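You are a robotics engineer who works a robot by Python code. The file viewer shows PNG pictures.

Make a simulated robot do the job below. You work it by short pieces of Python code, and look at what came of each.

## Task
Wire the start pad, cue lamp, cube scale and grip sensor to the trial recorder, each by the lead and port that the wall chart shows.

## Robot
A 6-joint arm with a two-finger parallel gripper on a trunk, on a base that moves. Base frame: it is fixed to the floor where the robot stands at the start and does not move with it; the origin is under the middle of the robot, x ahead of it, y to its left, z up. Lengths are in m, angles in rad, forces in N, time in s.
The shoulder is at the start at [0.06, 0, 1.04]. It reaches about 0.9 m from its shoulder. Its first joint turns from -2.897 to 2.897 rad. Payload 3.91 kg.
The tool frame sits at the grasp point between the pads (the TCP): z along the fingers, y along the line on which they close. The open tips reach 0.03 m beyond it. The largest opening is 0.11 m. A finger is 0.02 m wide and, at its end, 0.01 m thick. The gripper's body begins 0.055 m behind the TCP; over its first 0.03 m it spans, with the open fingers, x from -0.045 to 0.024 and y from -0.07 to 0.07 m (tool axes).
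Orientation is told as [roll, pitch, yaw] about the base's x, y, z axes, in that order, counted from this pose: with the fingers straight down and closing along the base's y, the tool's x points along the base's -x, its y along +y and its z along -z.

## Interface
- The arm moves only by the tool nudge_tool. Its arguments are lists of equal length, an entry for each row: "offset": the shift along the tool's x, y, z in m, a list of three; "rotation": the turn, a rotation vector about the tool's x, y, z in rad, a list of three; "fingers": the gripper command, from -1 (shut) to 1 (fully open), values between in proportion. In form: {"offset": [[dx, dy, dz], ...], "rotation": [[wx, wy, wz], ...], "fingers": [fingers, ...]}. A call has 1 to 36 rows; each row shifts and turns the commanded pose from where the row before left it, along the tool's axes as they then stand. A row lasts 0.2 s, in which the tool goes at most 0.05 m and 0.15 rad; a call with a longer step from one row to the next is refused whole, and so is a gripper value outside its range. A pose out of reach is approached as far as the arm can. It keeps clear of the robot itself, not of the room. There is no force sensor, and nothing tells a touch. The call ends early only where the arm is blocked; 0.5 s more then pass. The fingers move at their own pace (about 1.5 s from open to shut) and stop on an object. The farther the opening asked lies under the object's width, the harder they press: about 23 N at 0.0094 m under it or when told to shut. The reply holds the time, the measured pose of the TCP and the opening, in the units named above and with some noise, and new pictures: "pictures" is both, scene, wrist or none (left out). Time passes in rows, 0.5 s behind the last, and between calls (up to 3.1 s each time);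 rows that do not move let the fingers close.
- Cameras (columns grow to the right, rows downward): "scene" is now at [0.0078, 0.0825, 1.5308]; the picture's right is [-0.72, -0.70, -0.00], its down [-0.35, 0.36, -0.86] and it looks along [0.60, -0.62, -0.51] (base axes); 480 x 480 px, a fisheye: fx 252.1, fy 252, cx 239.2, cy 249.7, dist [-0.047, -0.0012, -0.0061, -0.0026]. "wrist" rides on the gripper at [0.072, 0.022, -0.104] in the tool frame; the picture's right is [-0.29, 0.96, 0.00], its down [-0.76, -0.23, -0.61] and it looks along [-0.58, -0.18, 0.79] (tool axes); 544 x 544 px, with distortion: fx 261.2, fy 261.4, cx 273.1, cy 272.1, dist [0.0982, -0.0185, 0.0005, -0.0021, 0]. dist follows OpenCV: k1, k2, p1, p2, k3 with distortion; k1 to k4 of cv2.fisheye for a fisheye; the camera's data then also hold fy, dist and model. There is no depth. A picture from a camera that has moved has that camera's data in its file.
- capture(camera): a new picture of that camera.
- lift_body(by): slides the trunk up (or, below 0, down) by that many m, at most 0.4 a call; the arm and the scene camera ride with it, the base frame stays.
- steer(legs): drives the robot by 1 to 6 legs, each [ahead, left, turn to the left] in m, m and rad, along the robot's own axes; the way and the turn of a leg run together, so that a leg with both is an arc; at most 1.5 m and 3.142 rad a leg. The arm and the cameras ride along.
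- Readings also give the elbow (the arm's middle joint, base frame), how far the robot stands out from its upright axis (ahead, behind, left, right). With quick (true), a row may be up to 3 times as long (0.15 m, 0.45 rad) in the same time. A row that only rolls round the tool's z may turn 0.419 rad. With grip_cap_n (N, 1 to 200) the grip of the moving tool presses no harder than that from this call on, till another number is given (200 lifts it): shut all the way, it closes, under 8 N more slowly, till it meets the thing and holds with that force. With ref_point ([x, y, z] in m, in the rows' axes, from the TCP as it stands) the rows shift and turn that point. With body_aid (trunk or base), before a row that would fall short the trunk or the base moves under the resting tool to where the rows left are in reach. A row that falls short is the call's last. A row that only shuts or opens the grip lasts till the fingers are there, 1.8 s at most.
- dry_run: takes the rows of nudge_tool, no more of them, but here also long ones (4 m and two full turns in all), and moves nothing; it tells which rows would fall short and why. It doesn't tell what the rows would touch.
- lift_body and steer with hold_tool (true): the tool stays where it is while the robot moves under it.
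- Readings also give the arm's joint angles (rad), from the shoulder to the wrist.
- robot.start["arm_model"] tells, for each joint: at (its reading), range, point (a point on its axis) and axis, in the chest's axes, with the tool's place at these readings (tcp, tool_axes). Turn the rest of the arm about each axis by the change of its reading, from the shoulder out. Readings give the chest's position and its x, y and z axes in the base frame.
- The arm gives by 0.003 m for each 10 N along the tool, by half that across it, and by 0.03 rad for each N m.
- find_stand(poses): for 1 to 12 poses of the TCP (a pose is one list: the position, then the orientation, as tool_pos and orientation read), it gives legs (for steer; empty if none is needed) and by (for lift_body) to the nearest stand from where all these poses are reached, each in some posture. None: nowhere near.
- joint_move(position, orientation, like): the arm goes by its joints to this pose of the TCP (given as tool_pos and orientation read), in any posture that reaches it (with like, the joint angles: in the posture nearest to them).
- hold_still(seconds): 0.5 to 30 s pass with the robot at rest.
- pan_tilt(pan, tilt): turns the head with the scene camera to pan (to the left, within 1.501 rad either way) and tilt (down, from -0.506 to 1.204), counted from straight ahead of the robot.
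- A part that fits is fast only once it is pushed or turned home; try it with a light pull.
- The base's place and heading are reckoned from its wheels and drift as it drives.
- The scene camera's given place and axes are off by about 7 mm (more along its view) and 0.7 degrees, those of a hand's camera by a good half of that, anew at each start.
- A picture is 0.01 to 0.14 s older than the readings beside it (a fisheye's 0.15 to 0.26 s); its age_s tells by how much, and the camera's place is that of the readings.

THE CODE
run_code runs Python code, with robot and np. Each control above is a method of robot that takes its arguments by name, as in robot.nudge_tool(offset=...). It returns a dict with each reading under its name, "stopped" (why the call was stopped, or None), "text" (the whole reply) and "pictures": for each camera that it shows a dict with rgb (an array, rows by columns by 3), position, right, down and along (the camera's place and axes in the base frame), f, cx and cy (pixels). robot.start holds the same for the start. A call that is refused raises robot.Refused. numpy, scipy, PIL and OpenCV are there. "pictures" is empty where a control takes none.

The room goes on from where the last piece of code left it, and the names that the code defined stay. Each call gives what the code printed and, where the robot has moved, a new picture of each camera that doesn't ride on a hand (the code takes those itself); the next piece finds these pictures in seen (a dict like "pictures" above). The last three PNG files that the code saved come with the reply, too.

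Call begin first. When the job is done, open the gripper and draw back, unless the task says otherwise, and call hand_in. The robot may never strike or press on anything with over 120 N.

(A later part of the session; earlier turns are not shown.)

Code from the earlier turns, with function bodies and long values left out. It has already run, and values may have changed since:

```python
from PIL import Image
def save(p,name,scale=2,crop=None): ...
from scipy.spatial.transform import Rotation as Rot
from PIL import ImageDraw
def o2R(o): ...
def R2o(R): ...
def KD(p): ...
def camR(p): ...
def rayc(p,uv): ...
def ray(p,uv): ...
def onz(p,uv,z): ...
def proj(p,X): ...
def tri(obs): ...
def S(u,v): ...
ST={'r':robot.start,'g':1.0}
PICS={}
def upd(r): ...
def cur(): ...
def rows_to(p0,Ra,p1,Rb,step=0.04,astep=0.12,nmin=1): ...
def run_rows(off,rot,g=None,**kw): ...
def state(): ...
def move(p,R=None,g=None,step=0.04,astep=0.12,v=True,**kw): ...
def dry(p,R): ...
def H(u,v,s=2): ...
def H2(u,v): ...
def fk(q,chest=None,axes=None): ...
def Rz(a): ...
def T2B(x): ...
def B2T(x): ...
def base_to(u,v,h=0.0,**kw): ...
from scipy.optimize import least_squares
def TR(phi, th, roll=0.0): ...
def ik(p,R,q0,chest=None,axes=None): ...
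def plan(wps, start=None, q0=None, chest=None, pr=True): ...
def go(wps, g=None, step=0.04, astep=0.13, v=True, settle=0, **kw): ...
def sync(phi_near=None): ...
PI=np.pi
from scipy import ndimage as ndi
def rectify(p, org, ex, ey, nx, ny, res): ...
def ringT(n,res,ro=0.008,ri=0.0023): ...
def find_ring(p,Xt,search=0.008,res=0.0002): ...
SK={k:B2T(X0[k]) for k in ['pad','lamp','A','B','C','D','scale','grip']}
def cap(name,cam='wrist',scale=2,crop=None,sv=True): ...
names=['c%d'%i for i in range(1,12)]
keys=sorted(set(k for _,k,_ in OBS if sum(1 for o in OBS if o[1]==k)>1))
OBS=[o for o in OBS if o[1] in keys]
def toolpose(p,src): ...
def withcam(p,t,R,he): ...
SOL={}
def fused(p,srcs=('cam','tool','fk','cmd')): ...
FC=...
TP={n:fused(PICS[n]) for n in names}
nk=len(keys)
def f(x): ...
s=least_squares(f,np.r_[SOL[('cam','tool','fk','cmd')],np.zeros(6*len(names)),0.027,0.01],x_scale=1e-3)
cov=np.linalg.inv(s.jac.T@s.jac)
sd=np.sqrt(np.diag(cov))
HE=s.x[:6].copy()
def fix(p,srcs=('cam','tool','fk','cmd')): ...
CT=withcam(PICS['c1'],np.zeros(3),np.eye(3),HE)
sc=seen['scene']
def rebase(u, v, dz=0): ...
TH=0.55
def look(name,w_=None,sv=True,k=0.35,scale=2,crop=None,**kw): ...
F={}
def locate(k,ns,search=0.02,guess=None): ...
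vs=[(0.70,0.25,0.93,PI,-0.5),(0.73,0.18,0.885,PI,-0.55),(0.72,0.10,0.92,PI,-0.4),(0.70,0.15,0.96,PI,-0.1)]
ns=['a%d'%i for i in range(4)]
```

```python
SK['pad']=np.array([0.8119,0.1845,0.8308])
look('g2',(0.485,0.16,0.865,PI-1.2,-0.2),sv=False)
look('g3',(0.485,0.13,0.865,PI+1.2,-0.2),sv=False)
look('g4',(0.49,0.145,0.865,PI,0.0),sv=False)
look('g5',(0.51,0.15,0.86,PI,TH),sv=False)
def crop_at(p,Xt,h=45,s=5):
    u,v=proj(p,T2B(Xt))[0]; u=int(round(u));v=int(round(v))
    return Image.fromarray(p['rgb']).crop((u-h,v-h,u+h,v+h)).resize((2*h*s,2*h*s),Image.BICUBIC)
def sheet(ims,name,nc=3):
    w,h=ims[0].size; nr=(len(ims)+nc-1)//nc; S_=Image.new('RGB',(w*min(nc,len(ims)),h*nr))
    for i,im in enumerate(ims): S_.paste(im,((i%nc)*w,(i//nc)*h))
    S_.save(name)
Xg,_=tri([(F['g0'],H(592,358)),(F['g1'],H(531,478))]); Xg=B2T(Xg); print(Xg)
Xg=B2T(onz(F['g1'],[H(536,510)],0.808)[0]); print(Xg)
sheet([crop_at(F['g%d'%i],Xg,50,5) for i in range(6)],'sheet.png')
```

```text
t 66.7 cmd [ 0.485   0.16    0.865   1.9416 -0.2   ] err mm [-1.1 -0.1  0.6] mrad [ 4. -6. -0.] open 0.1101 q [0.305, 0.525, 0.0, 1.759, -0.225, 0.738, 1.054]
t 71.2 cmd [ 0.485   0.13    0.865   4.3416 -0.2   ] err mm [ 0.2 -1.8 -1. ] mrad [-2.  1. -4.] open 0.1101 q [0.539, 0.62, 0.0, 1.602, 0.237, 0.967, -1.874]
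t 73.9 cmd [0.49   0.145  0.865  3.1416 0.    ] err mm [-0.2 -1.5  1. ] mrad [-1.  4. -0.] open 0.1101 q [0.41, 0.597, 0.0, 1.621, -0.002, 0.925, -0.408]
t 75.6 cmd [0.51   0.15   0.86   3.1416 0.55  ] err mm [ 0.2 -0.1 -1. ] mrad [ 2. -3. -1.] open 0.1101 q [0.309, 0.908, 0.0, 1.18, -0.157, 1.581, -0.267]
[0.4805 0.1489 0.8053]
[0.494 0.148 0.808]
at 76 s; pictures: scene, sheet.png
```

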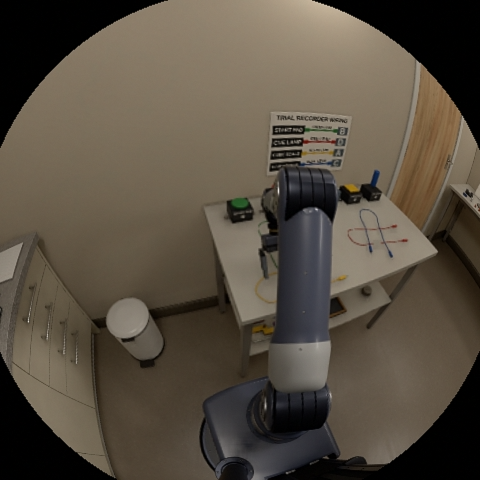

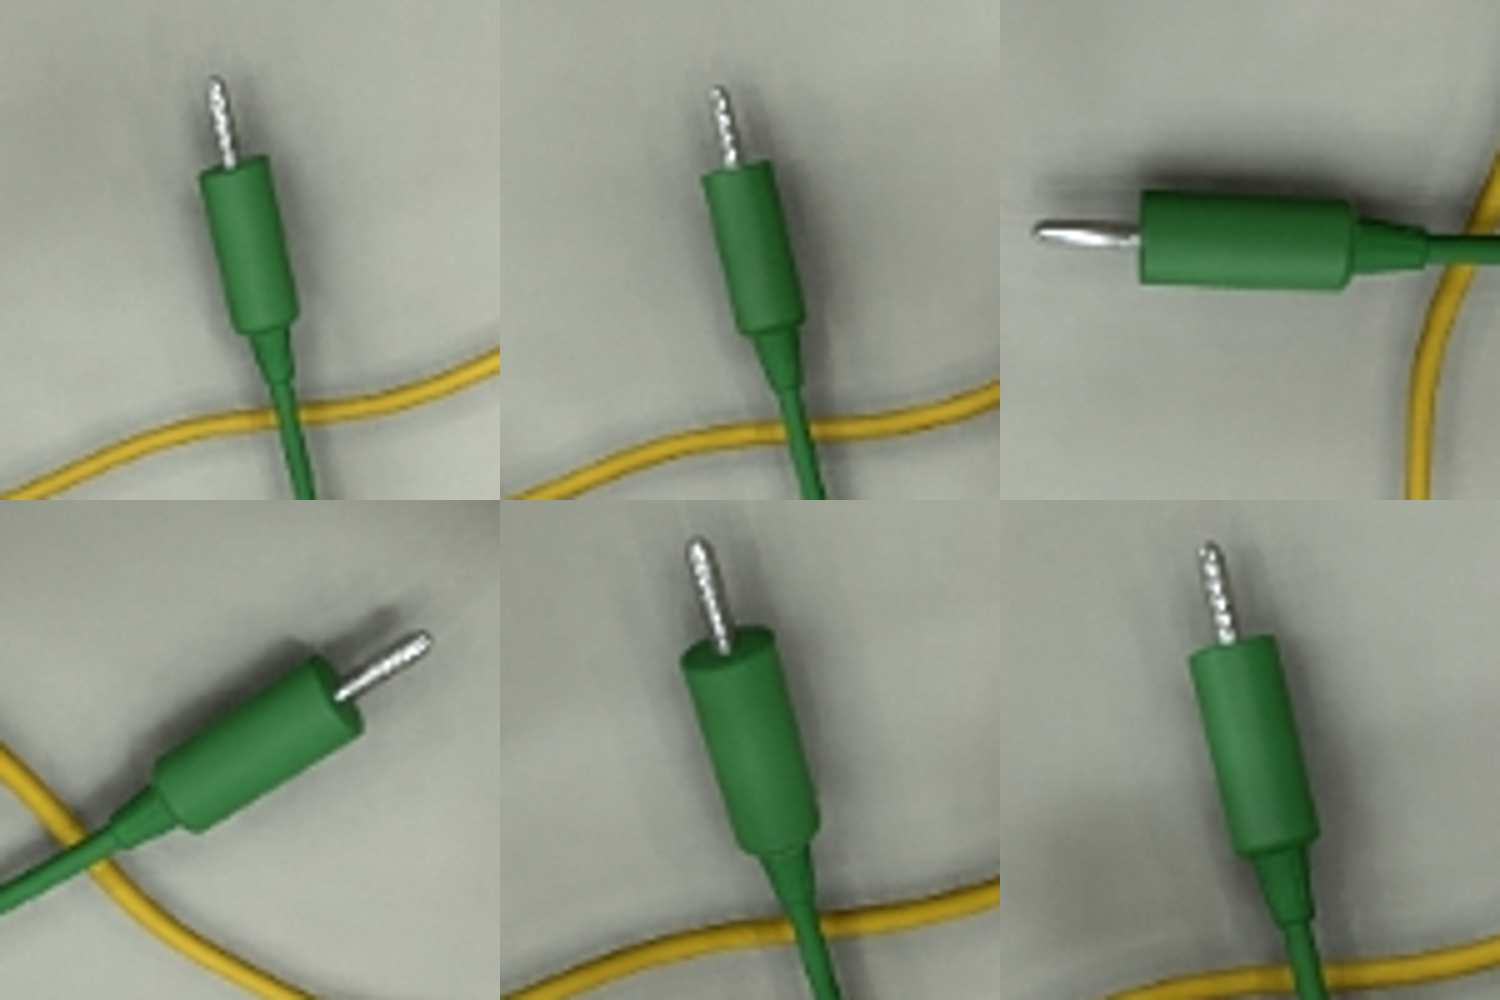

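```python
def axis_of(yaw,pit): return np.array([np.cos(yaw)*np.cos(pit),np.sin(yaw)*np.cos(pit),np.sin(pit)])
def sil_pts(cpos,f0,a,rb,Lb,ts,front=True,rear=True):
    # silhouette samples of a cylinder (front centre f0, axis a toward the pin): 3D points and outward 3D directions
    c=cpos-f0; cp_=c-(c@a)*a; d=np.linalg.norm(cp_); e1=cp_/d; e2=np.cross(a,e1); ca=rb/d; sa=np.sqrt(1-ca*ca)
    Pn=[];Nn=[]
    for sg in (1,-1):
        n=ca*e1+sg*sa*e2
        for t in ts: Pn.append(f0-a*Lb*t+rb*n);Nn.append(n)
    for on,org,sg in ((front,f0,1),(rear,f0-a*Lb,-1)):
        if not on: continue
        side=-1 if sg*((cpos-org)@a)>0 else 1
        for ang in (-0.95,-0.8,0.8,0.95):
            n=side*np.cos(ang)*e1+np.sin(ang)*e2; Pn.append(org+rb*n);Nn.append(sg*a)
    return np.array(Pn),np.array(Nn)
def chroma(rgb,col):
    x=rgb.astype(np.float32); R_,G_,B_=x[...,0],x[...,1],x[...,2]
    return {'g':G_-(R_+B_)/2-6,'b':B_-(R_+G_)/2+4,'r':R_-(G_+B_)/2,'y':(R_+G_)/2-B_-8}[col]
def edges(p,uv,nrm,col,rng=3.0):
    img=p['rgb'].astype(np.float32); s_=np.arange(-rng-2,rng+2.01,0.1); out=[]
    for q,n in zip(uv,nrm):
        pts=q+s_[:,None]*n; pr=np.stack([ndi.map_coordinates(img[...,c],[pts[:,1],pts[:,0]],order=1,mode='nearest') for c in range(3)],1)
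        ch=chroma(pr,col); ci=np.median(ch[:15]); co=np.median(ch[-15:])
        if ci-co<12: out.append(np.nan);continue
        k=np.where(ch<(ci+co)/2)[0]; k=k[k>5]
        if len(k)==0: out.append(np.nan);continue
        k=k[0]; a_=pr[max(0,k-17)];b_=pr[min(len(s_)-1,k+17)]; t=(pr-a_)@(b_-a_)/((b_-a_)@(b_-a_)+1e-6)
        lo=max(0,k-15); kk=np.where(t[lo:]>0.5)[0]
        if len(kk)==0 or kk[0]==0: out.append(np.nan);continue
        kk=kk[0]+lo; out.append(s_[kk-1]+0.1*(0.5-t[kk-1])/(t[kk]-t[kk-1]))
    return np.array(out)
def fit_plug(cams,x0,col,free,ts=np.linspace(0.1,0.88,8),front=True,rear=True,iters=(6,4,2.5,2,2),toB=T2B,fromB=B2T,pr=True):
    # x: front centre (3), yaw, pitch, rb, Lb
    x=np.array(x0,float)
    def model(p,x):
        Pn,Nn=sil_pts(fromB(p['position']),x[:3],axis_of(x[3],x[4]),x[5],x[6],ts,front,rear)
        uv=proj(p,toB(Pn)); return uv,Pn,Nn
    for rng in iters:
        tg=[]
        for p in cams:
            uv,Pn,Nn=model(p,x); a=axis_of(x[3],x[4]); ta=proj(p,toB(Pn+1e-3*a))-uv; ta/=np.linalg.norm(ta,axis=1,keepdims=True)
            n=proj(p,toB(Pn+1e-3*Nn))-uv; ns_=2*len(ts); n[:ns_]-=np.sum(n[:ns_]*ta[:ns_],1,keepdims=True)*ta[:ns_]; n/=np.linalg.norm(n,axis=1,keepdims=True)
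            e=edges(p,uv,n,col,rng); tg.append((uv+np.nan_to_num(e)[:,None]*n,n,~np.isnan(e)))
        def f(z):
            y=x.copy();y[free]=z
            return np.concatenate([np.sum((model(p,y)[0]-t)*n,1)[ok] for p,(t,n,ok) in zip(cams,tg)])
        s=least_squares(f,x[free],loss='soft_l1',f_scale=0.3,x_scale=np.array([1e-3,1e-3,1e-3,.03,.03,1e-3,1e-3])[free]); x[free]=s.x
    if pr: print('plug',x,'rms',np.sqrt(np.mean(s.fun**2)).round(2),'n',len(s.fun))
    return x
def draw_plug(p,x,h=50,s=5,toB=T2B,fromB=B2T,extra=None,ctr=None):
    a=axis_of(x[3],x[4]); c=x[:3]-a*x[6]*0.3 if ctr is None else ctr; u,v=np.round(proj(p,toB(c))[0]).astype(int)
    im=Image.fromarray(p['rgb']).crop((u-h,v-h,u+h,v+h)).resize((2*h*s,2*h*s),Image.BICUBIC); d=ImageDraw.Draw(im)
    Pn,_=sil_pts(fromB(p['position']),x[:3],a,x[5],x[6],np.linspace(0,1,6)); Pn=np.r_[Pn,[x[:3],x[:3]+a*LP]]
    def dot(Q,col):
        for q in proj(p,toB(Q)):
            q=(q-[u-h,v-h]+0.5)*s-0.5; d.ellipse([q[0]-2,q[1]-2,q[0]+2,q[1]+2],fill=col)
    dot(Pn,(255,0,255))
    if extra is not None: dot(np.array(extra).reshape(-1,3),(0,255,255))
    return im
def sh2px(p,Xt,xy,h=50,s=5):
    u,v=np.round(proj(p,T2B(Xt))[0]); return ((xy[0]+.5)/s-.5+u-h,(xy[1]+.5)/s-.5+v-h)
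G=[F['g%d'%i] for i in range(6)]
tips=[(215,76),(216,86),(33,233),(431,136),(195,36),(208,41)]
Xt,res=tri([(p,sh2px(p,Xg,t)) for p,t in zip(G,tips)]); Xt=B2T(Xt); print('tip',Xt,res)
LP=0.016
x=fit_plug(G,[0.480,0.149,0.807,PI-0.07,0,0.007,0.032],'g',[0,1,2,3,4,5,6]); print(Xt-x[:3],np.linalg.norm(Xt-x[:3]))
sheet([draw_plug(p,x) for p in G],'sheet.png')
```

```text
tip [0.4658 0.1492 0.8071] [array([-0. , -0.3]), array([-0.1, -0.6]), array([1.1, 0.1]), array([-0.3,  0.2]), array([ 0.5, -0.5]), array([-0.5,  0.1])]
plug [0.4798 0.1488 0.8071 3.1218 0.0195 0.0061 0.0273] rms 0.51 n 144
[-0.0141  0.0004 -0.0001] 0.014058345504501614
at 76 s; pictures: sheet.png
```

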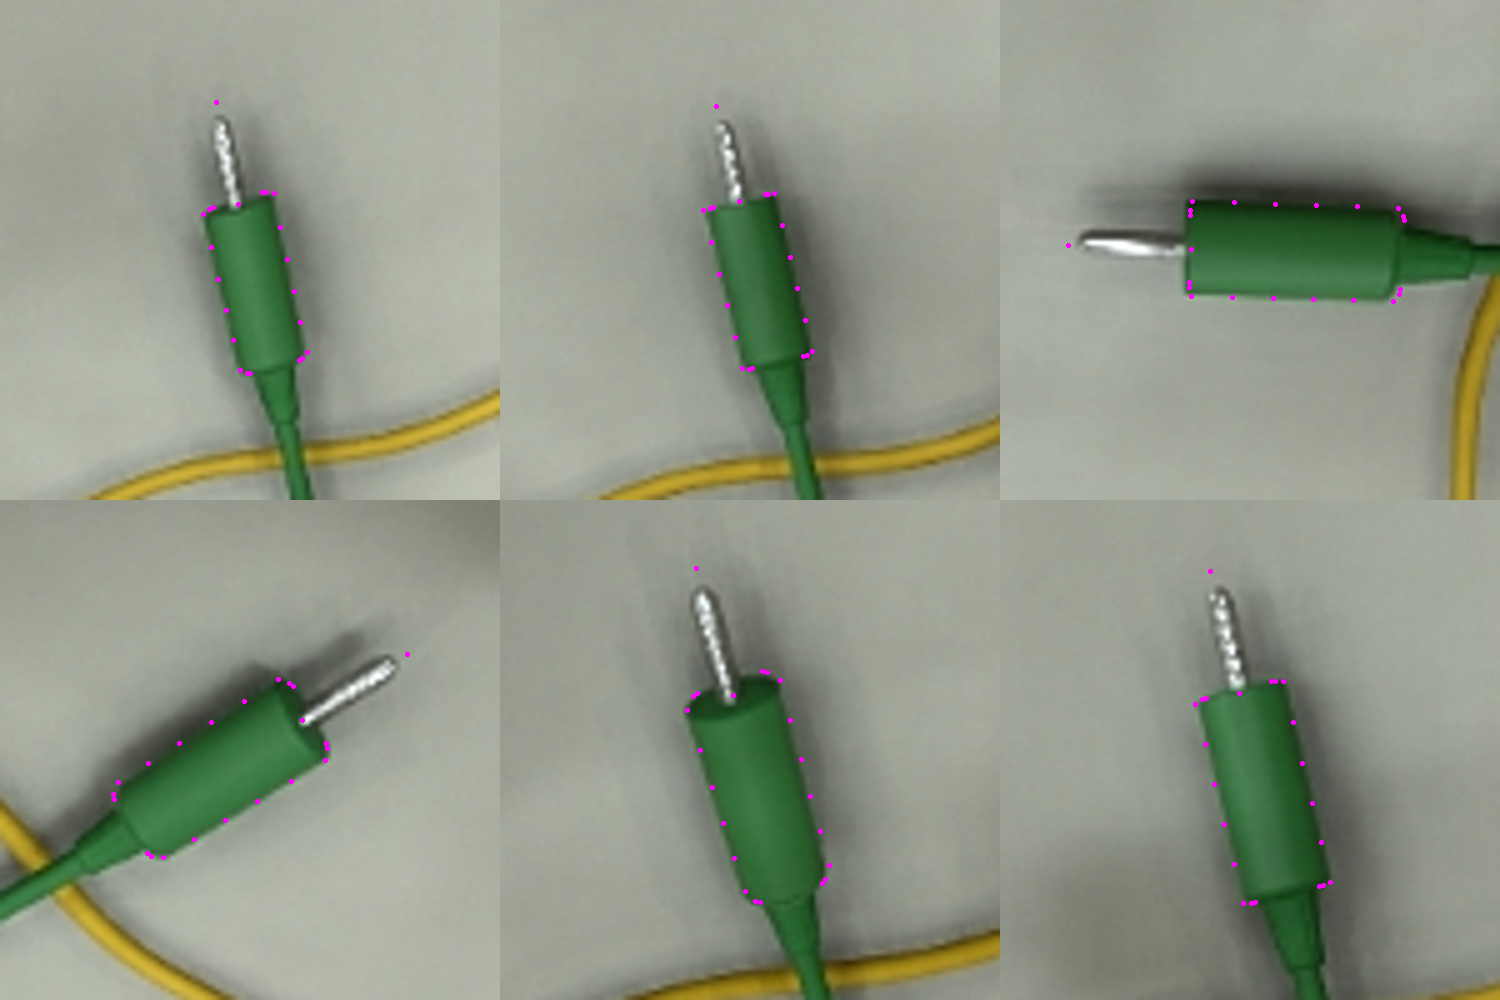

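```python
LP=0.0141; RB=0.0061; LB=0.0273; ZP=0.807
def gcmd(w): return w/0.055-1
def grasp_wp(x,z,th=TH,back=0.0265):
    a=axis_of(x[3],0); p=x[:3]-a*back; return (p[0],p[1],z,x[3],th)
xg=x.copy(); xg[4]=0
go(grasp_wp(xg,0.85),g=gcmd(0.034),settle=6)
p=look('g6')
x2=fit_plug([p],xg,'g',[0,1,3]); print(x2-xg)
xg[:2]=(xg[:2]+x2[:2])/2
log=[]
for z in [0.836,0.834,0.833,0.832,0.831,0.830,0.829,0.828,0.827]:
    go(grasp_wp(xg,z),settle=2,v=False,step=0.01); p=look('t%d'%round(z*1000),k=0,sv=False)
    c=withcam(p,ST['cp'],ST['cR'],HE); xx=fit_plug([c],xg,'g',[0,1,2,3],iters=(3,2,2),pr=False)
    e=B2T(p['ft']-ST['cp'])*1000; print(z,'err',e.round(1),(B2T(Rot.from_matrix(p['fR']@ST['cR'].T).as_rotvec())*1000).round(0),'plug',((xx-xg)[:3]*1000).round(2),ST['r']['opening'])
    log.append(e[2])
    if e[2]>1.6: break
save(p,'t.png',2)
go(grasp_wp(xg,0.836),settle=2)
```

```text
t 77.1 cmd [0.5063 0.1482 0.85   3.1218 0.55  ] err mm [-0.3 -0.2  0.3] mrad [ 0.  3. -1.] open 0.034 q [0.318, 0.918, 0.0, 1.194, -0.152, 1.562, -0.253]
plug [0.4798 0.149  0.8071 3.1275 0.     0.0061 0.0273] rms 0.3 n 24
[0.     0.0002 0.     0.0058 0.     0.     0.    ]
0.836 err [-0.1 -0.4 -0.6] [ 1.  2. -2.] plug [ 0.17 -0.2   1.88] 0.034
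0.834 err [-0.2  0.6 -0.3] [ 1.  2. -1.] plug [ 0.3  -0.56  0.98] 0.034
0.833 err [ 0.1 -0.  -0.1] [ 2.  2. -1.] plug [ 0.08 -0.26  0.74] 0.034
0.832 err [-0.8 -0.3 -0.1] [ 1.  2. -1.] plug [0.74 0.15 1.65] 0.034
0.831 err [ 0.2 -0.5 -0.8] [ 1.  2. -2.] plug [ 0.01 -0.36 -0.31] 0.034
0.83 err [ 0.2 -0.1  0.3] [-0.  2. -1.] plug [ 0.03 -0.38 -1.26] 0.0342
0.829 err [ 0.3 -0.1  1.4] [-0.  2. -1.] plug [ 0.04 -0.41 -2.15] 0.0342
0.828 err [-0.5 -0.1  2.9] [-0.  3. -1.] plug [-0.   -0.44 -3.46] 0.0342
t 83.6 cmd [0.5063 0.1484 0.836  3.1218 0.55  ] err mm [ 0.6 -1.1  0. ] mrad [ 0.  3. -1.] open 0.0338 q [0.318, 0.944, 0.0, 1.196, -0.152, 1.534, -0.25]
at 84 s; pictures: scene, g6.png, t.png
```

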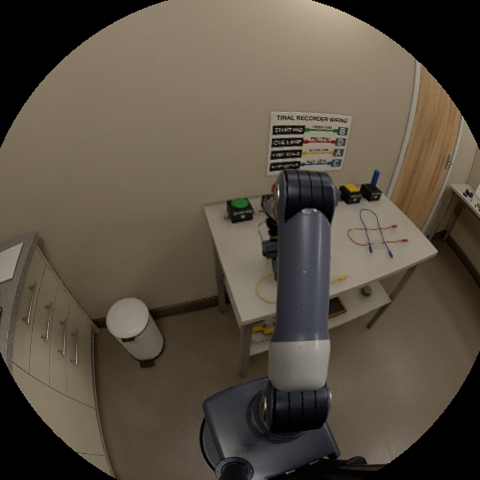

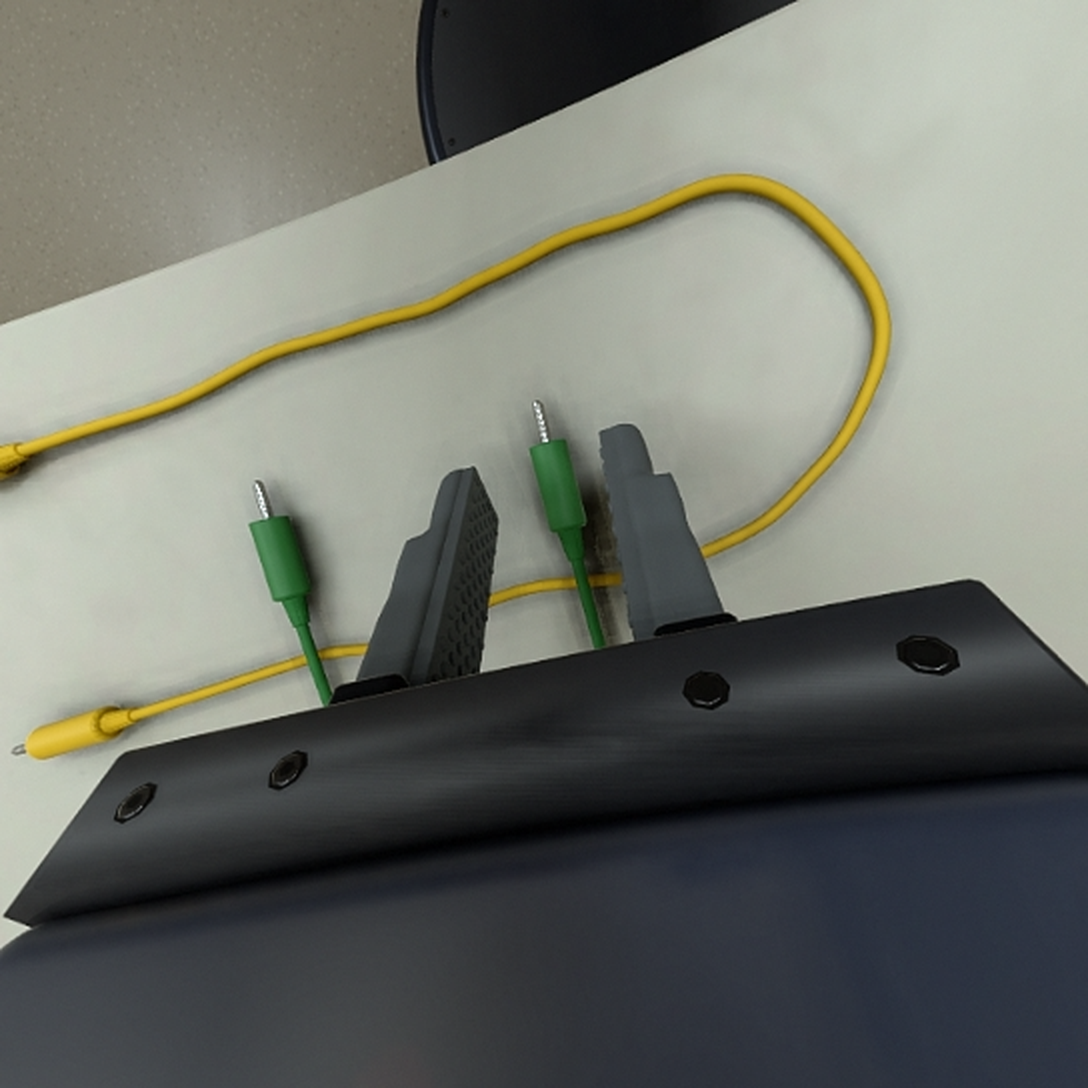

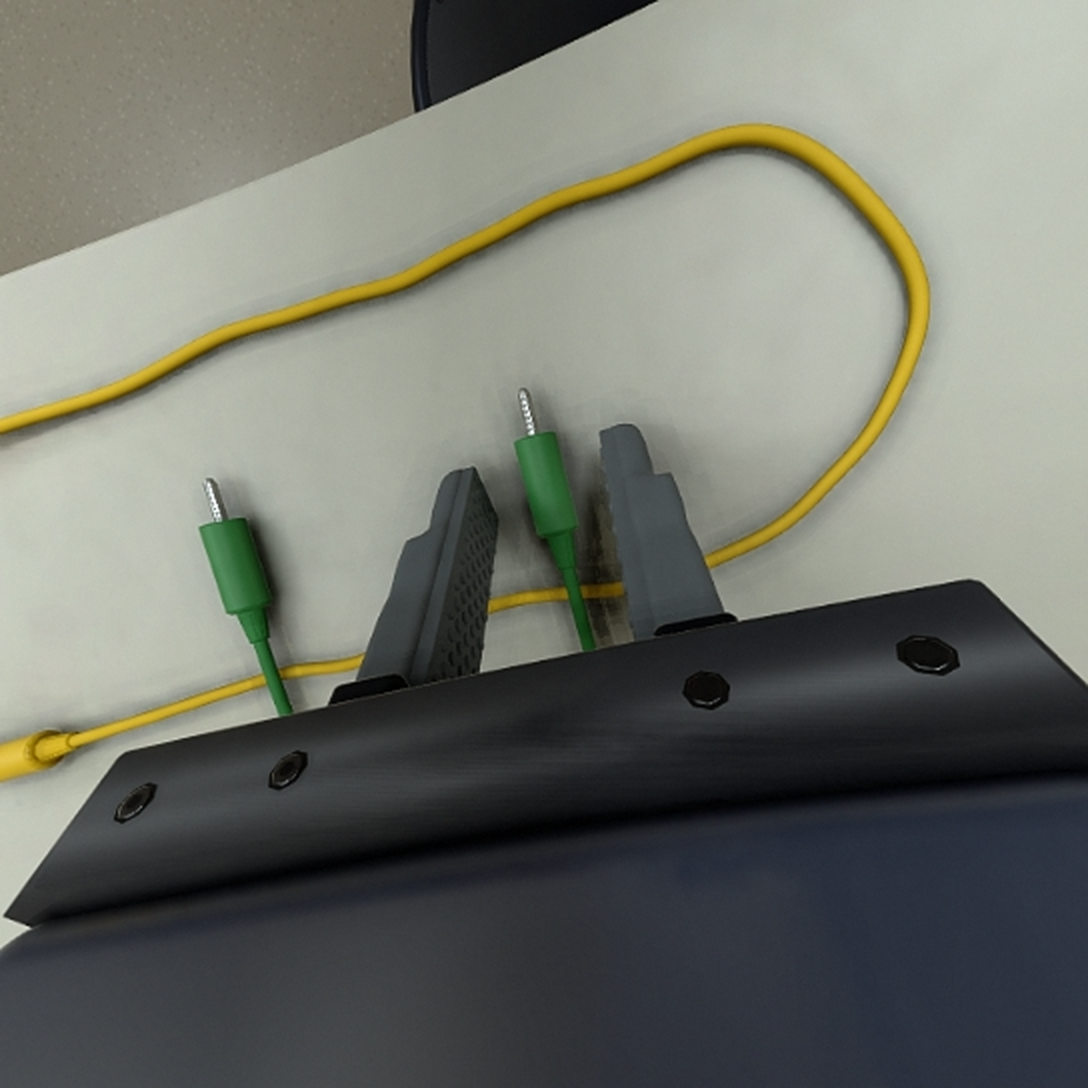

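```python
ZG=0.8309
def grip(g,n=1,**kw):
    r=run_rows([[0,0,0]]*n,[[0,0,0]]*n,g,**kw); print('opening',r['opening']); return r
go(grasp_wp(xg,ZG),settle=2,step=0.01); p0=look('h0',k=0,sv=False)
grip(-1,2); p1=look('h1',k=0,sv=False)
go(grasp_wp(xg,ZG+0.03),settle=2,step=0.01); p2=look('h2',k=0,sv=True)
def hand_crop(p,s=5,box=(225,170,325,290)): return Image.fromarray(p['rgb']).crop(box).resize(((box[2]-box[0])*s,(box[3]-box[1])*s),Image.BICUBIC)
sheet([hand_crop(p) for p in (p0,p1,p2)],'sheet.png')
print(B2T(p0['ft']),B2T(p1['ft']))
```

```text
t 84.3 cmd [0.5063 0.1484 0.8309 3.1218 0.55  ] err mm [ 1.4 -0.9  0.5] mrad [ 0.  3. -1.] open 0.0338 q [0.318, 0.951, 0.0, 1.197, -0.152, 1.525, -0.248]
opening 0.011
t 86.6 cmd [0.5063 0.1484 0.8609 3.1218 0.55  ] err mm [ 1.  -1.5  0. ] mrad [ 2.  4. -2.] open 0.011 q [0.318, 0.904, 0.0, 1.185, -0.152, 1.587, -0.258]
[0.5062 0.1479 0.8312] [0.5061 0.1479 0.8308]
at 87 s; pictures: scene, h2.png, sheet.png
```

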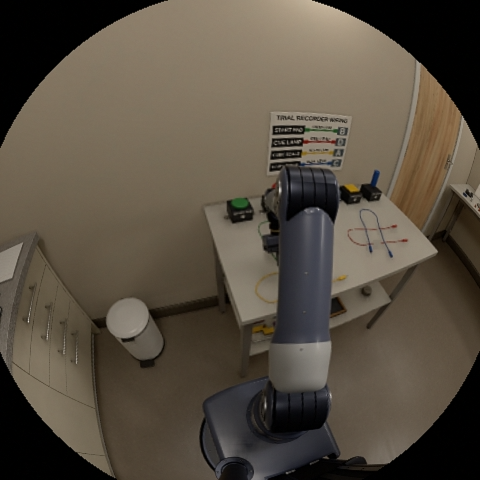

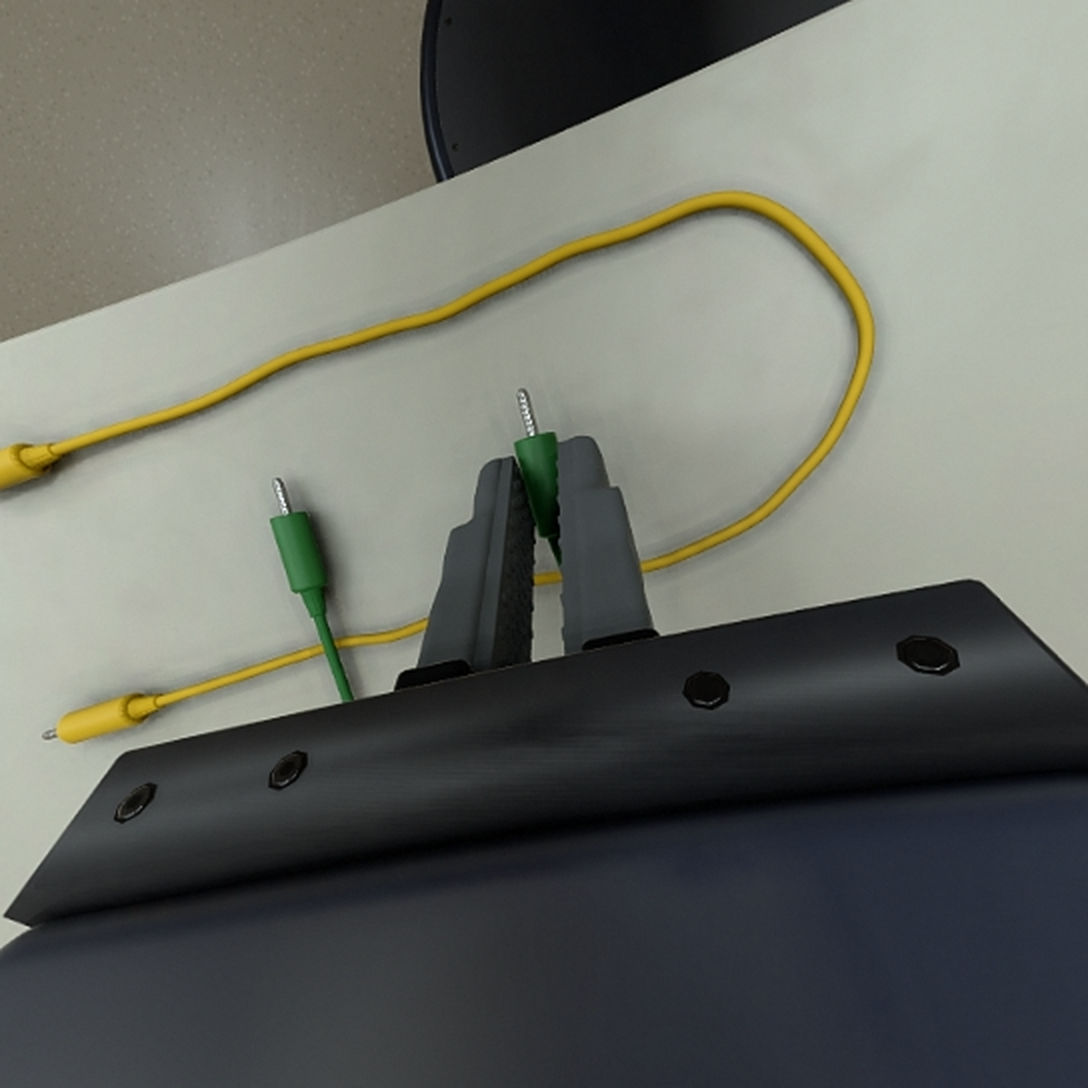

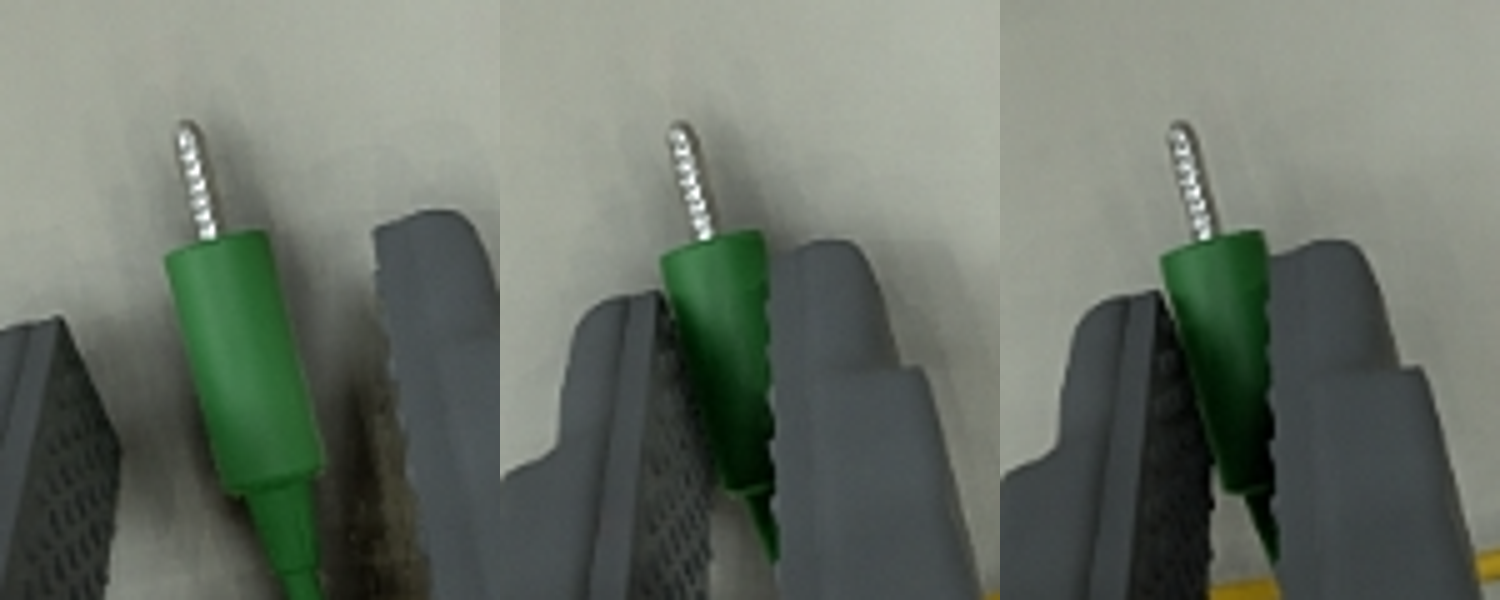

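```python
def level(th): 
    # columns: tool axes in the levelled hand frame (ahead, left, up)
    z=np.array([np.sin(th),0,-np.cos(th)]); x_=np.array([np.cos(th),0,np.sin(th)]); return np.stack([x_,np.cross(z,x_),z],1)
def handcam(p,th=TH):
    return withcam(p,np.zeros(3),level(th),HE)
def c2px(xy,box=(225,170),s=5): return ((xy[0]+.5)/s-.5+box[0],(xy[1]+.5)/s-.5+box[1])
hc=handcam(p2); print(hc['position'])
print(onz(hc,[c2px((178,121)),c2px((213,243)),c2px((160,258)),c2px((266,232))],-0.024))
I=lambda X:np.array(X)
print(fit_plug([handcam(p0)],[0.0265,0,-0.024,0,0,RB,LB],'g',[0,1,3],toB=I,fromB=I))
PH=-0.006
wps=[(0.52,0.16,0.95,xg[3],TH),(0.60,0.23,0.95,PI/2,TH),(0.66,0.20,0.91,0.3,TH),(0.72,0.185,0.87,PH,TH)]
plan(wps)
go(wps[:2],step=0.025,astep=0.1); look('m0')
r=robot.capture(camera='scene'); save(r['pictures']['scene'],'s.png',4,(180,170,380,350))
```

```text
[ 0.0091 -0.0226  0.1235]
[[ 0.0403  0.0005 -0.024 ]
 [ 0.0265  0.0001 -0.024 ]
 [ 0.0265  0.0064 -0.024 ]
 [ 0.0261 -0.006  -0.024 ]]
plug [ 0.0262 -0.     -0.024   0.0011  0.      0.0061  0.0273] rms 0.35 n 24
[ 0.0262 -0.     -0.024   0.0011  0.      0.0061  0.0273]
[0.52   0.16   0.95   3.1218 0.55  ] q [ 0.29  0.8   0.    1.07 -0.14  1.8  -0.26] margin 0.21 err 0.0000 minq5 1.69
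[0.6    0.23   0.95   1.5708 0.55  ] q [0.37 0.76 0.   1.14 0.51 1.47 1.09] margin 0.15 err 0.0000 minq5 1.47
[0.66 0.2  0.91 0.3  0.55] q [0.31 0.69 0.   1.41 0.52 0.65 2.17] margin 0.65 err 0.0000 minq5 0.65
[ 0.72   0.185  0.87  -0.006  0.55 ] q [0.25 0.86 0.   1.24 0.25 0.52 2.71] margin 0.29 err 0.0000 minq5 0.52
t 91.1 cmd [0.6    0.23   0.95   1.5708 0.55  ] err mm [ 0.2 -0.4  0.6] mrad [ 1. -6. -2.] open 0.011 q [0.367, 0.763, 0.0, 1.14, 0.517, 1.464, 1.089]
at 91 s; pictures: scene, m0.png, s.png
```

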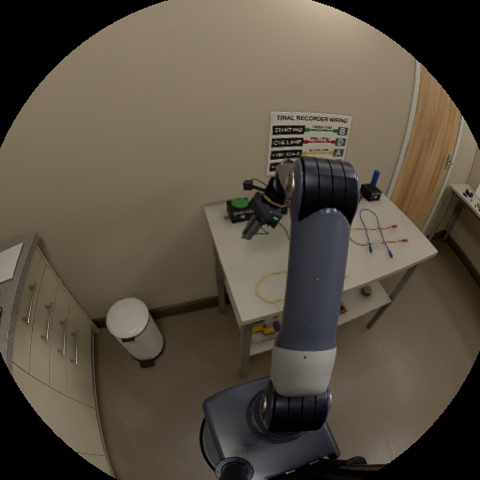

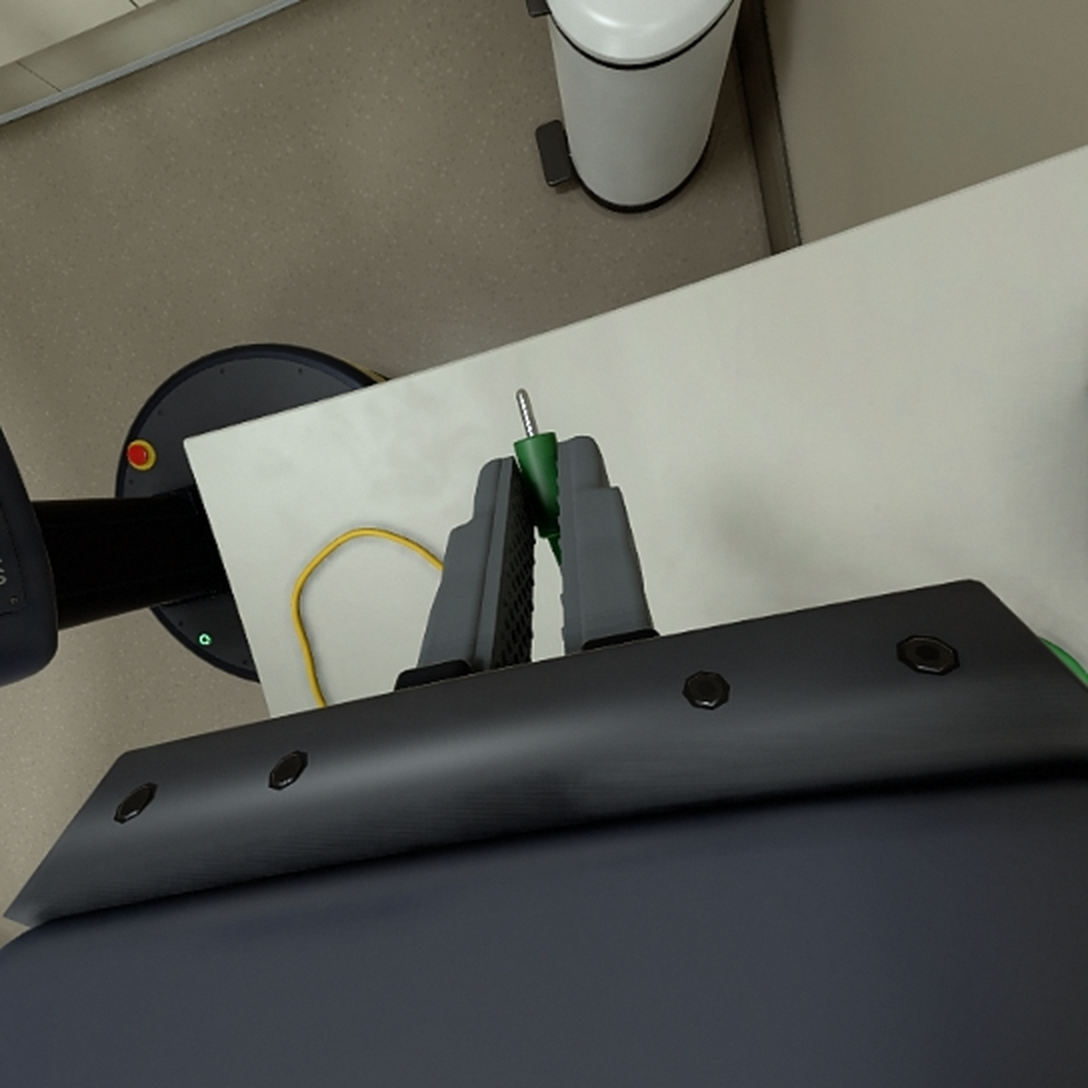

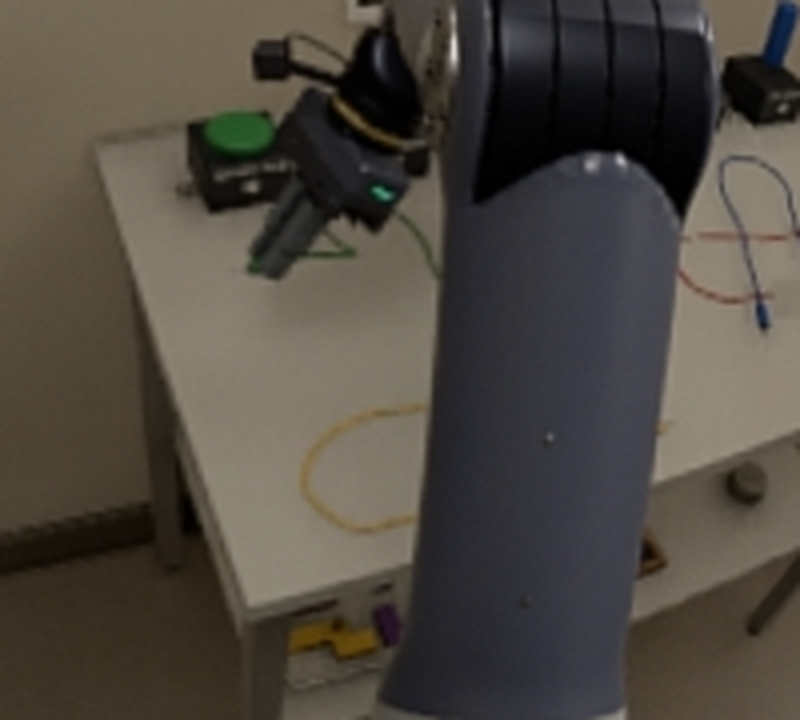

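```python
HP=np.array([0.0263,0.0003,-0.024])   # plug front centre in the levelled hand frame
def ins_wp(S_,gap,dv=0,dz=0,ph=None,th=TH):
    # gap: distance of the plug body's front from the face (LP = tip just at the face)
    ph=PH if ph is None else ph
    p=np.array(S_)-Rz(ph)@(HP+np.array([gap,-dv,-dz])); return (p[0],p[1],p[2],ph,th)
def marks(p,pts,ctr,h=60,s=5):
    u,v=np.round(proj(p,T2B(ctr))[0]).astype(int)
    im=Image.fromarray(p['rgb']).crop((u-h,v-h,u+h,v+h)).resize((2*h*s,2*h*s),Image.BICUBIC); d=ImageDraw.Draw(im)
    for q in proj(p,T2B(np.array(pts).reshape(-1,3))):
        q=(q-[u-h,v-h]+0.5)*s-0.5; d.ellipse([q[0]-1.5,q[1]-1.5,q[0]+1.5,q[1]+1.5],fill=(255,0,255))
    return im
def tipT(p,L=None): return B2T(p['ft']+p['fR']@level(TH).T@(HP+[LP if L is None else L,0,0]))
def ring_on_face(p,S_):
    uv,s_,_=find_ring(p,S_,0.006)
    if uv is None: return None,0
    d=B2T(ray(p,uv)[0]); c=B2T(p['position']); t=(S_[2]-c[2])/d[2]; return c+t*d,s_   # where the ring's ray meets the socket height
go(wps[2],step=0.025,astep=0.1)
ims=[]
for i,gap in enumerate([0.075,0.05,0.03]):
    p=look('n%d'%i,ins_wp(SK['pad'],gap),sv=(i==1),step=0.02); X,s_=ring_on_face(p,SK['pad']); print('ring',X,s_,'tip',tipT(p))
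    ims.append(marks(p,[SK['pad'],tipT(p)],(SK['pad']+tipT(p))/2,h=70,s=4))
sheet(ims,'sheet.png')
```

```text
t 94.1 cmd [0.66 0.2  0.91 0.3  0.55] err mm [0.4 0.5 0.1] mrad [ 4. -1.  1.] open 0.011 q [0.309, 0.688, 0.0, 1.408, 0.524, 0.648, 2.175]
t 95.5 cmd [ 0.7106  0.1848  0.8548 -0.006   0.55  ] err mm [-0.2  0.1  0.1] mrad [-4.  3.  8.] open 0.011 q [0.251, 0.867, 0.0, 1.279, 0.279, 0.475, 2.674]
ring [0.8123 0.185  0.8308] 0.981946587562561 tip [0.7518 0.1852 0.8305]
t 97.2 cmd [ 0.7356  0.1847  0.8548 -0.006   0.55  ] err mm [ 0.6 -0.2 -0.1] mrad [ 4.  1. -1.] open 0.011 q [0.241, 0.918, 0.0, 1.175, 0.25, 0.524, 2.726]
ring [0.8119 0.1847 0.8308] 0.9746983647346497 tip [0.7762 0.1849 0.8309]
t 98.3 cmd [ 0.7556  0.1845  0.8548 -0.006   0.55  ] err mm [ 1.2  0.1 -1. ] mrad [ 4.  1. -1.] open 0.011 q [0.232, 0.965, 0.0, 1.084, 0.225, 0.565, 2.761]
ring [0.8122 0.1844 0.8308] 0.9612853527069092 tip [0.7968 0.1848 0.8303]
at 98 s; pictures: scene, n1.png, sheet.png
```

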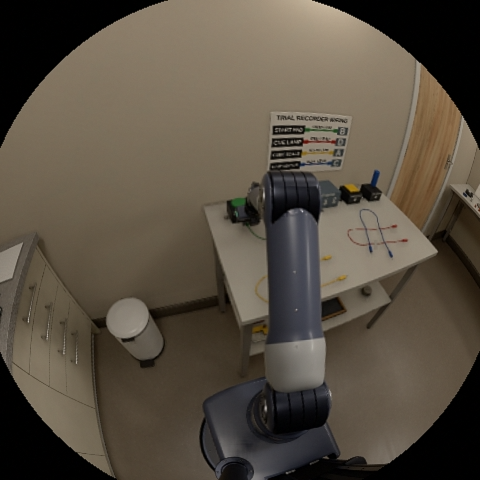

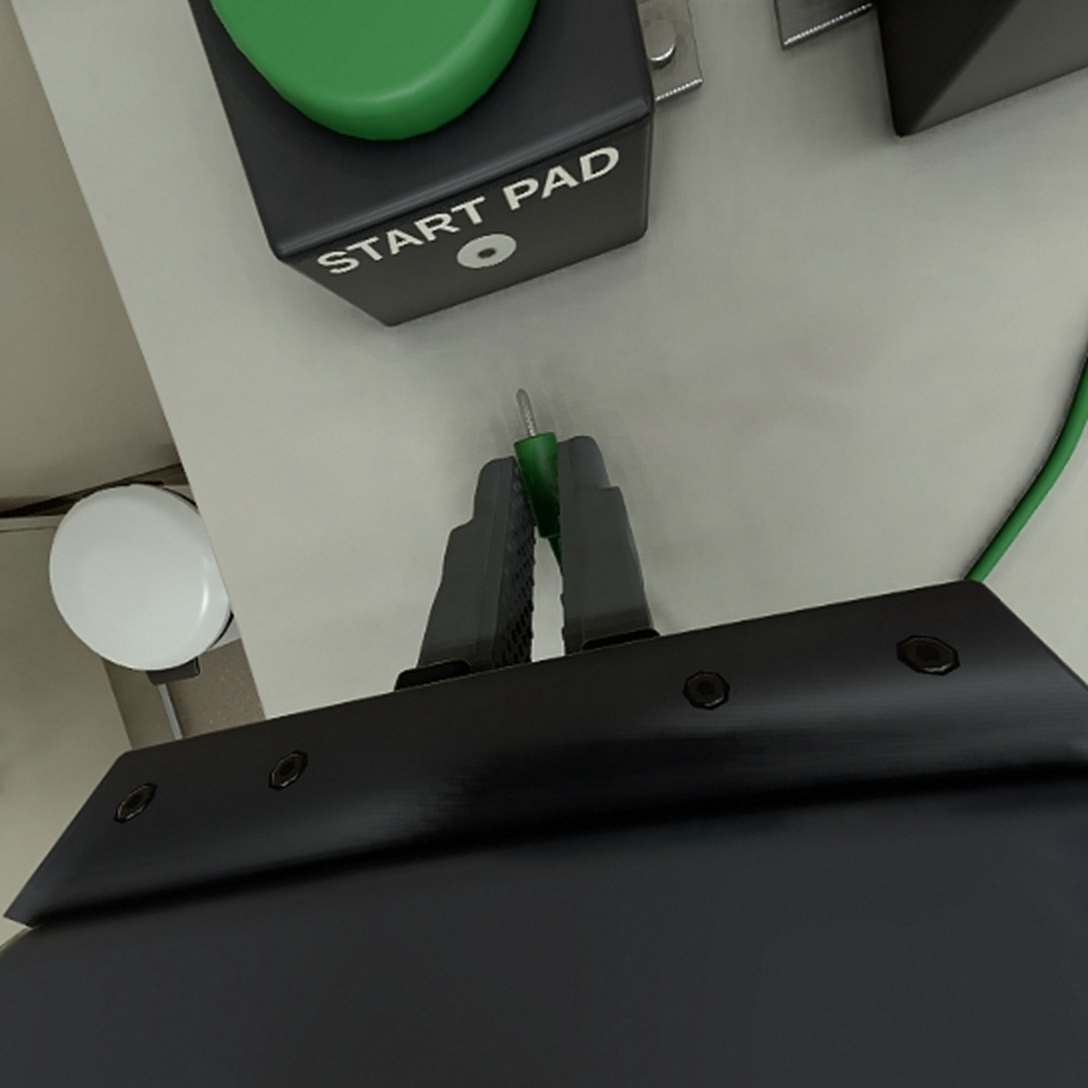

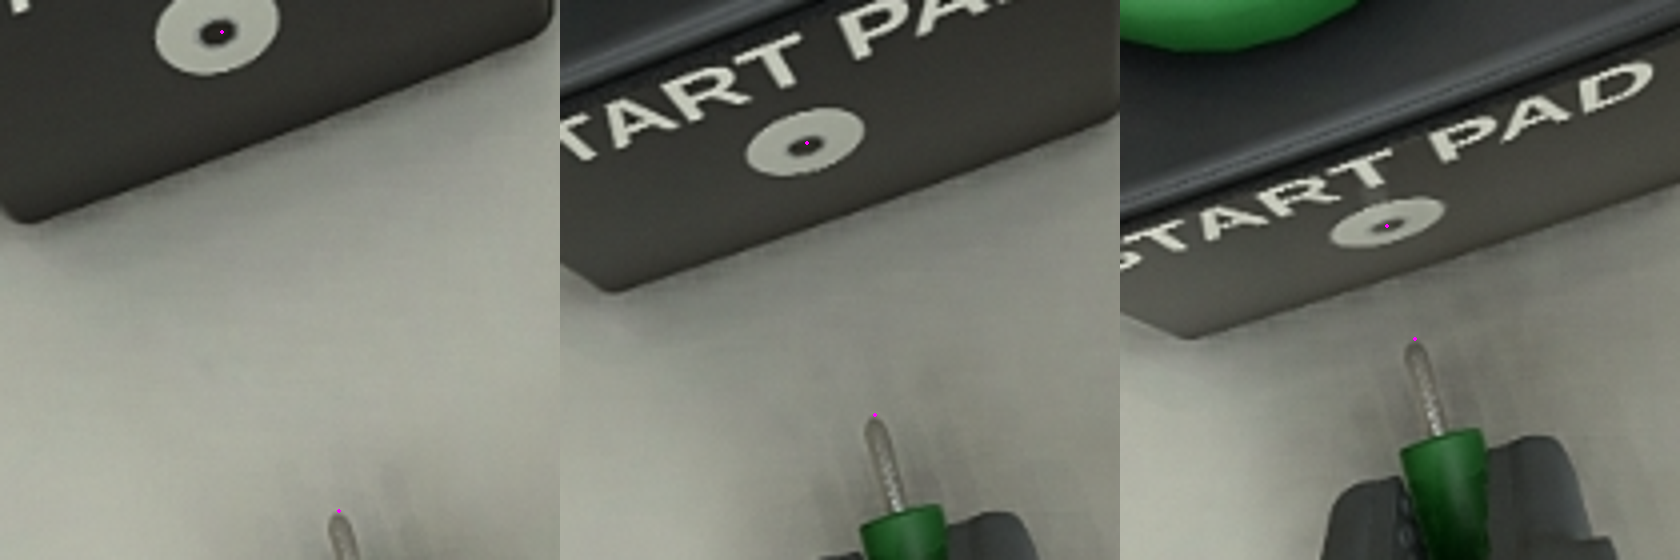

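```python
print('face edge',B2T(onz(F['n1'],[H(398,324),H(636,240)],0.801)))
def step_in(k,gap,dv=0,dz=0,name=None,step=0.002):
    go(ins_wp(SK[k],gap,dv,dz),settle=2,step=step,v=False); p=look(name or 'i',k=0,sv=False)
    e=B2T(p['ft']-ST['cp'])*1000; er=B2T(Rot.from_matrix(p['fR']@ST['cR'].T).as_rotvec())*1000
    print('gap %.1f'%(gap*1000),'err',e.round(1),er.round(0),'front-socket',((tipT(p,0)-SK[k])*1000).round(1),'open',ST['r']['opening'])
    return p,e
SK['pad']=np.array([0.8120,0.1846,0.8308])
ims=[]
for gap in [0.017,0.012,0.009]:
    p,e=step_in('pad',gap); ims.append(hand_crop(p,6,(220,160,310,260)))
    if e[0]<-1.8: break
sheet(ims,'sheet.png')
```

```text
face edge [[0.8138 0.2246 0.801 ]
 [0.8135 0.1437 0.801 ]]
gap 17.0 err [-0.4 -0.1  0.3] [ 4.  1. -1.] front-socket [-17.4   0.1   0.3] open 0.011
gap 12.0 err [-0.5 -0.6  0.7] [ 4.  0. -1.] front-socket [-12.5  -0.5   0.7] open 0.011
gap 9.0 err [-0.3 -0.5  0.2] [ 4.  2. -0.] front-socket [-9.3 -0.4  0.1] open 0.011
at 102 s; pictures: scene, sheet.png
```

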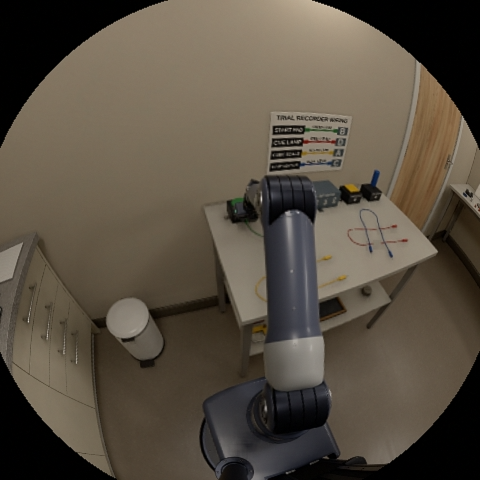

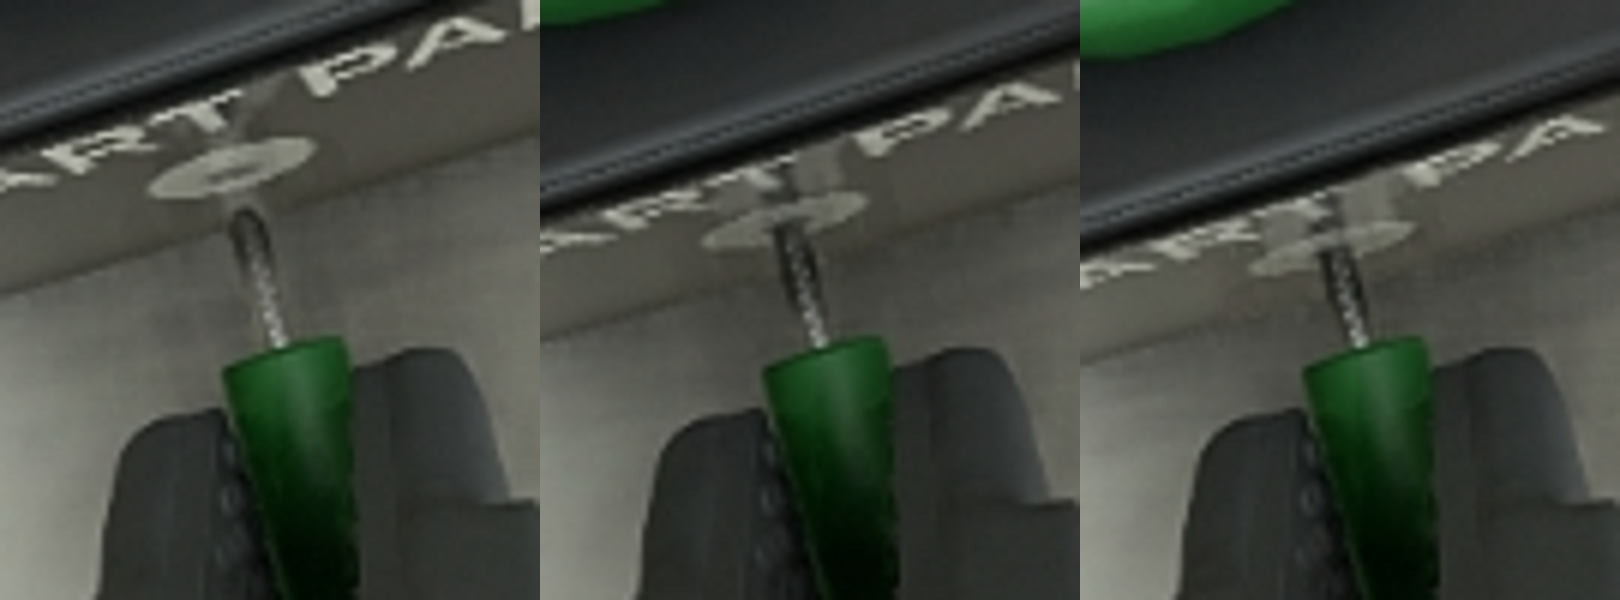

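```python
ims=[]
for gap in [0.006,0.003,0.001,-0.001,-0.0025,-0.004]:
    p,e=step_in('pad',gap); ims.append(hand_crop(p,6,(220,170,310,260)))
    if e[0]<-3: break
sheet(ims,'sheet.png')
```

```text
gap 6.0 err [-0.9  0.3 -0. ] [-5.  2.  1.] front-socket [-6.9  0.2 -0.1] open 0.011
gap 3.0 err [-2.1  0.1 -0.2] [-4.  5.  2.] front-socket [-5.2  0.  -0.3] open 0.011
gap 1.0 err [-3.3 -0.   0.7] [-6.  7.  1.] front-socket [-4.4 -0.1  0.5] open 0.011
at 105 s; pictures: scene, sheet.png
```

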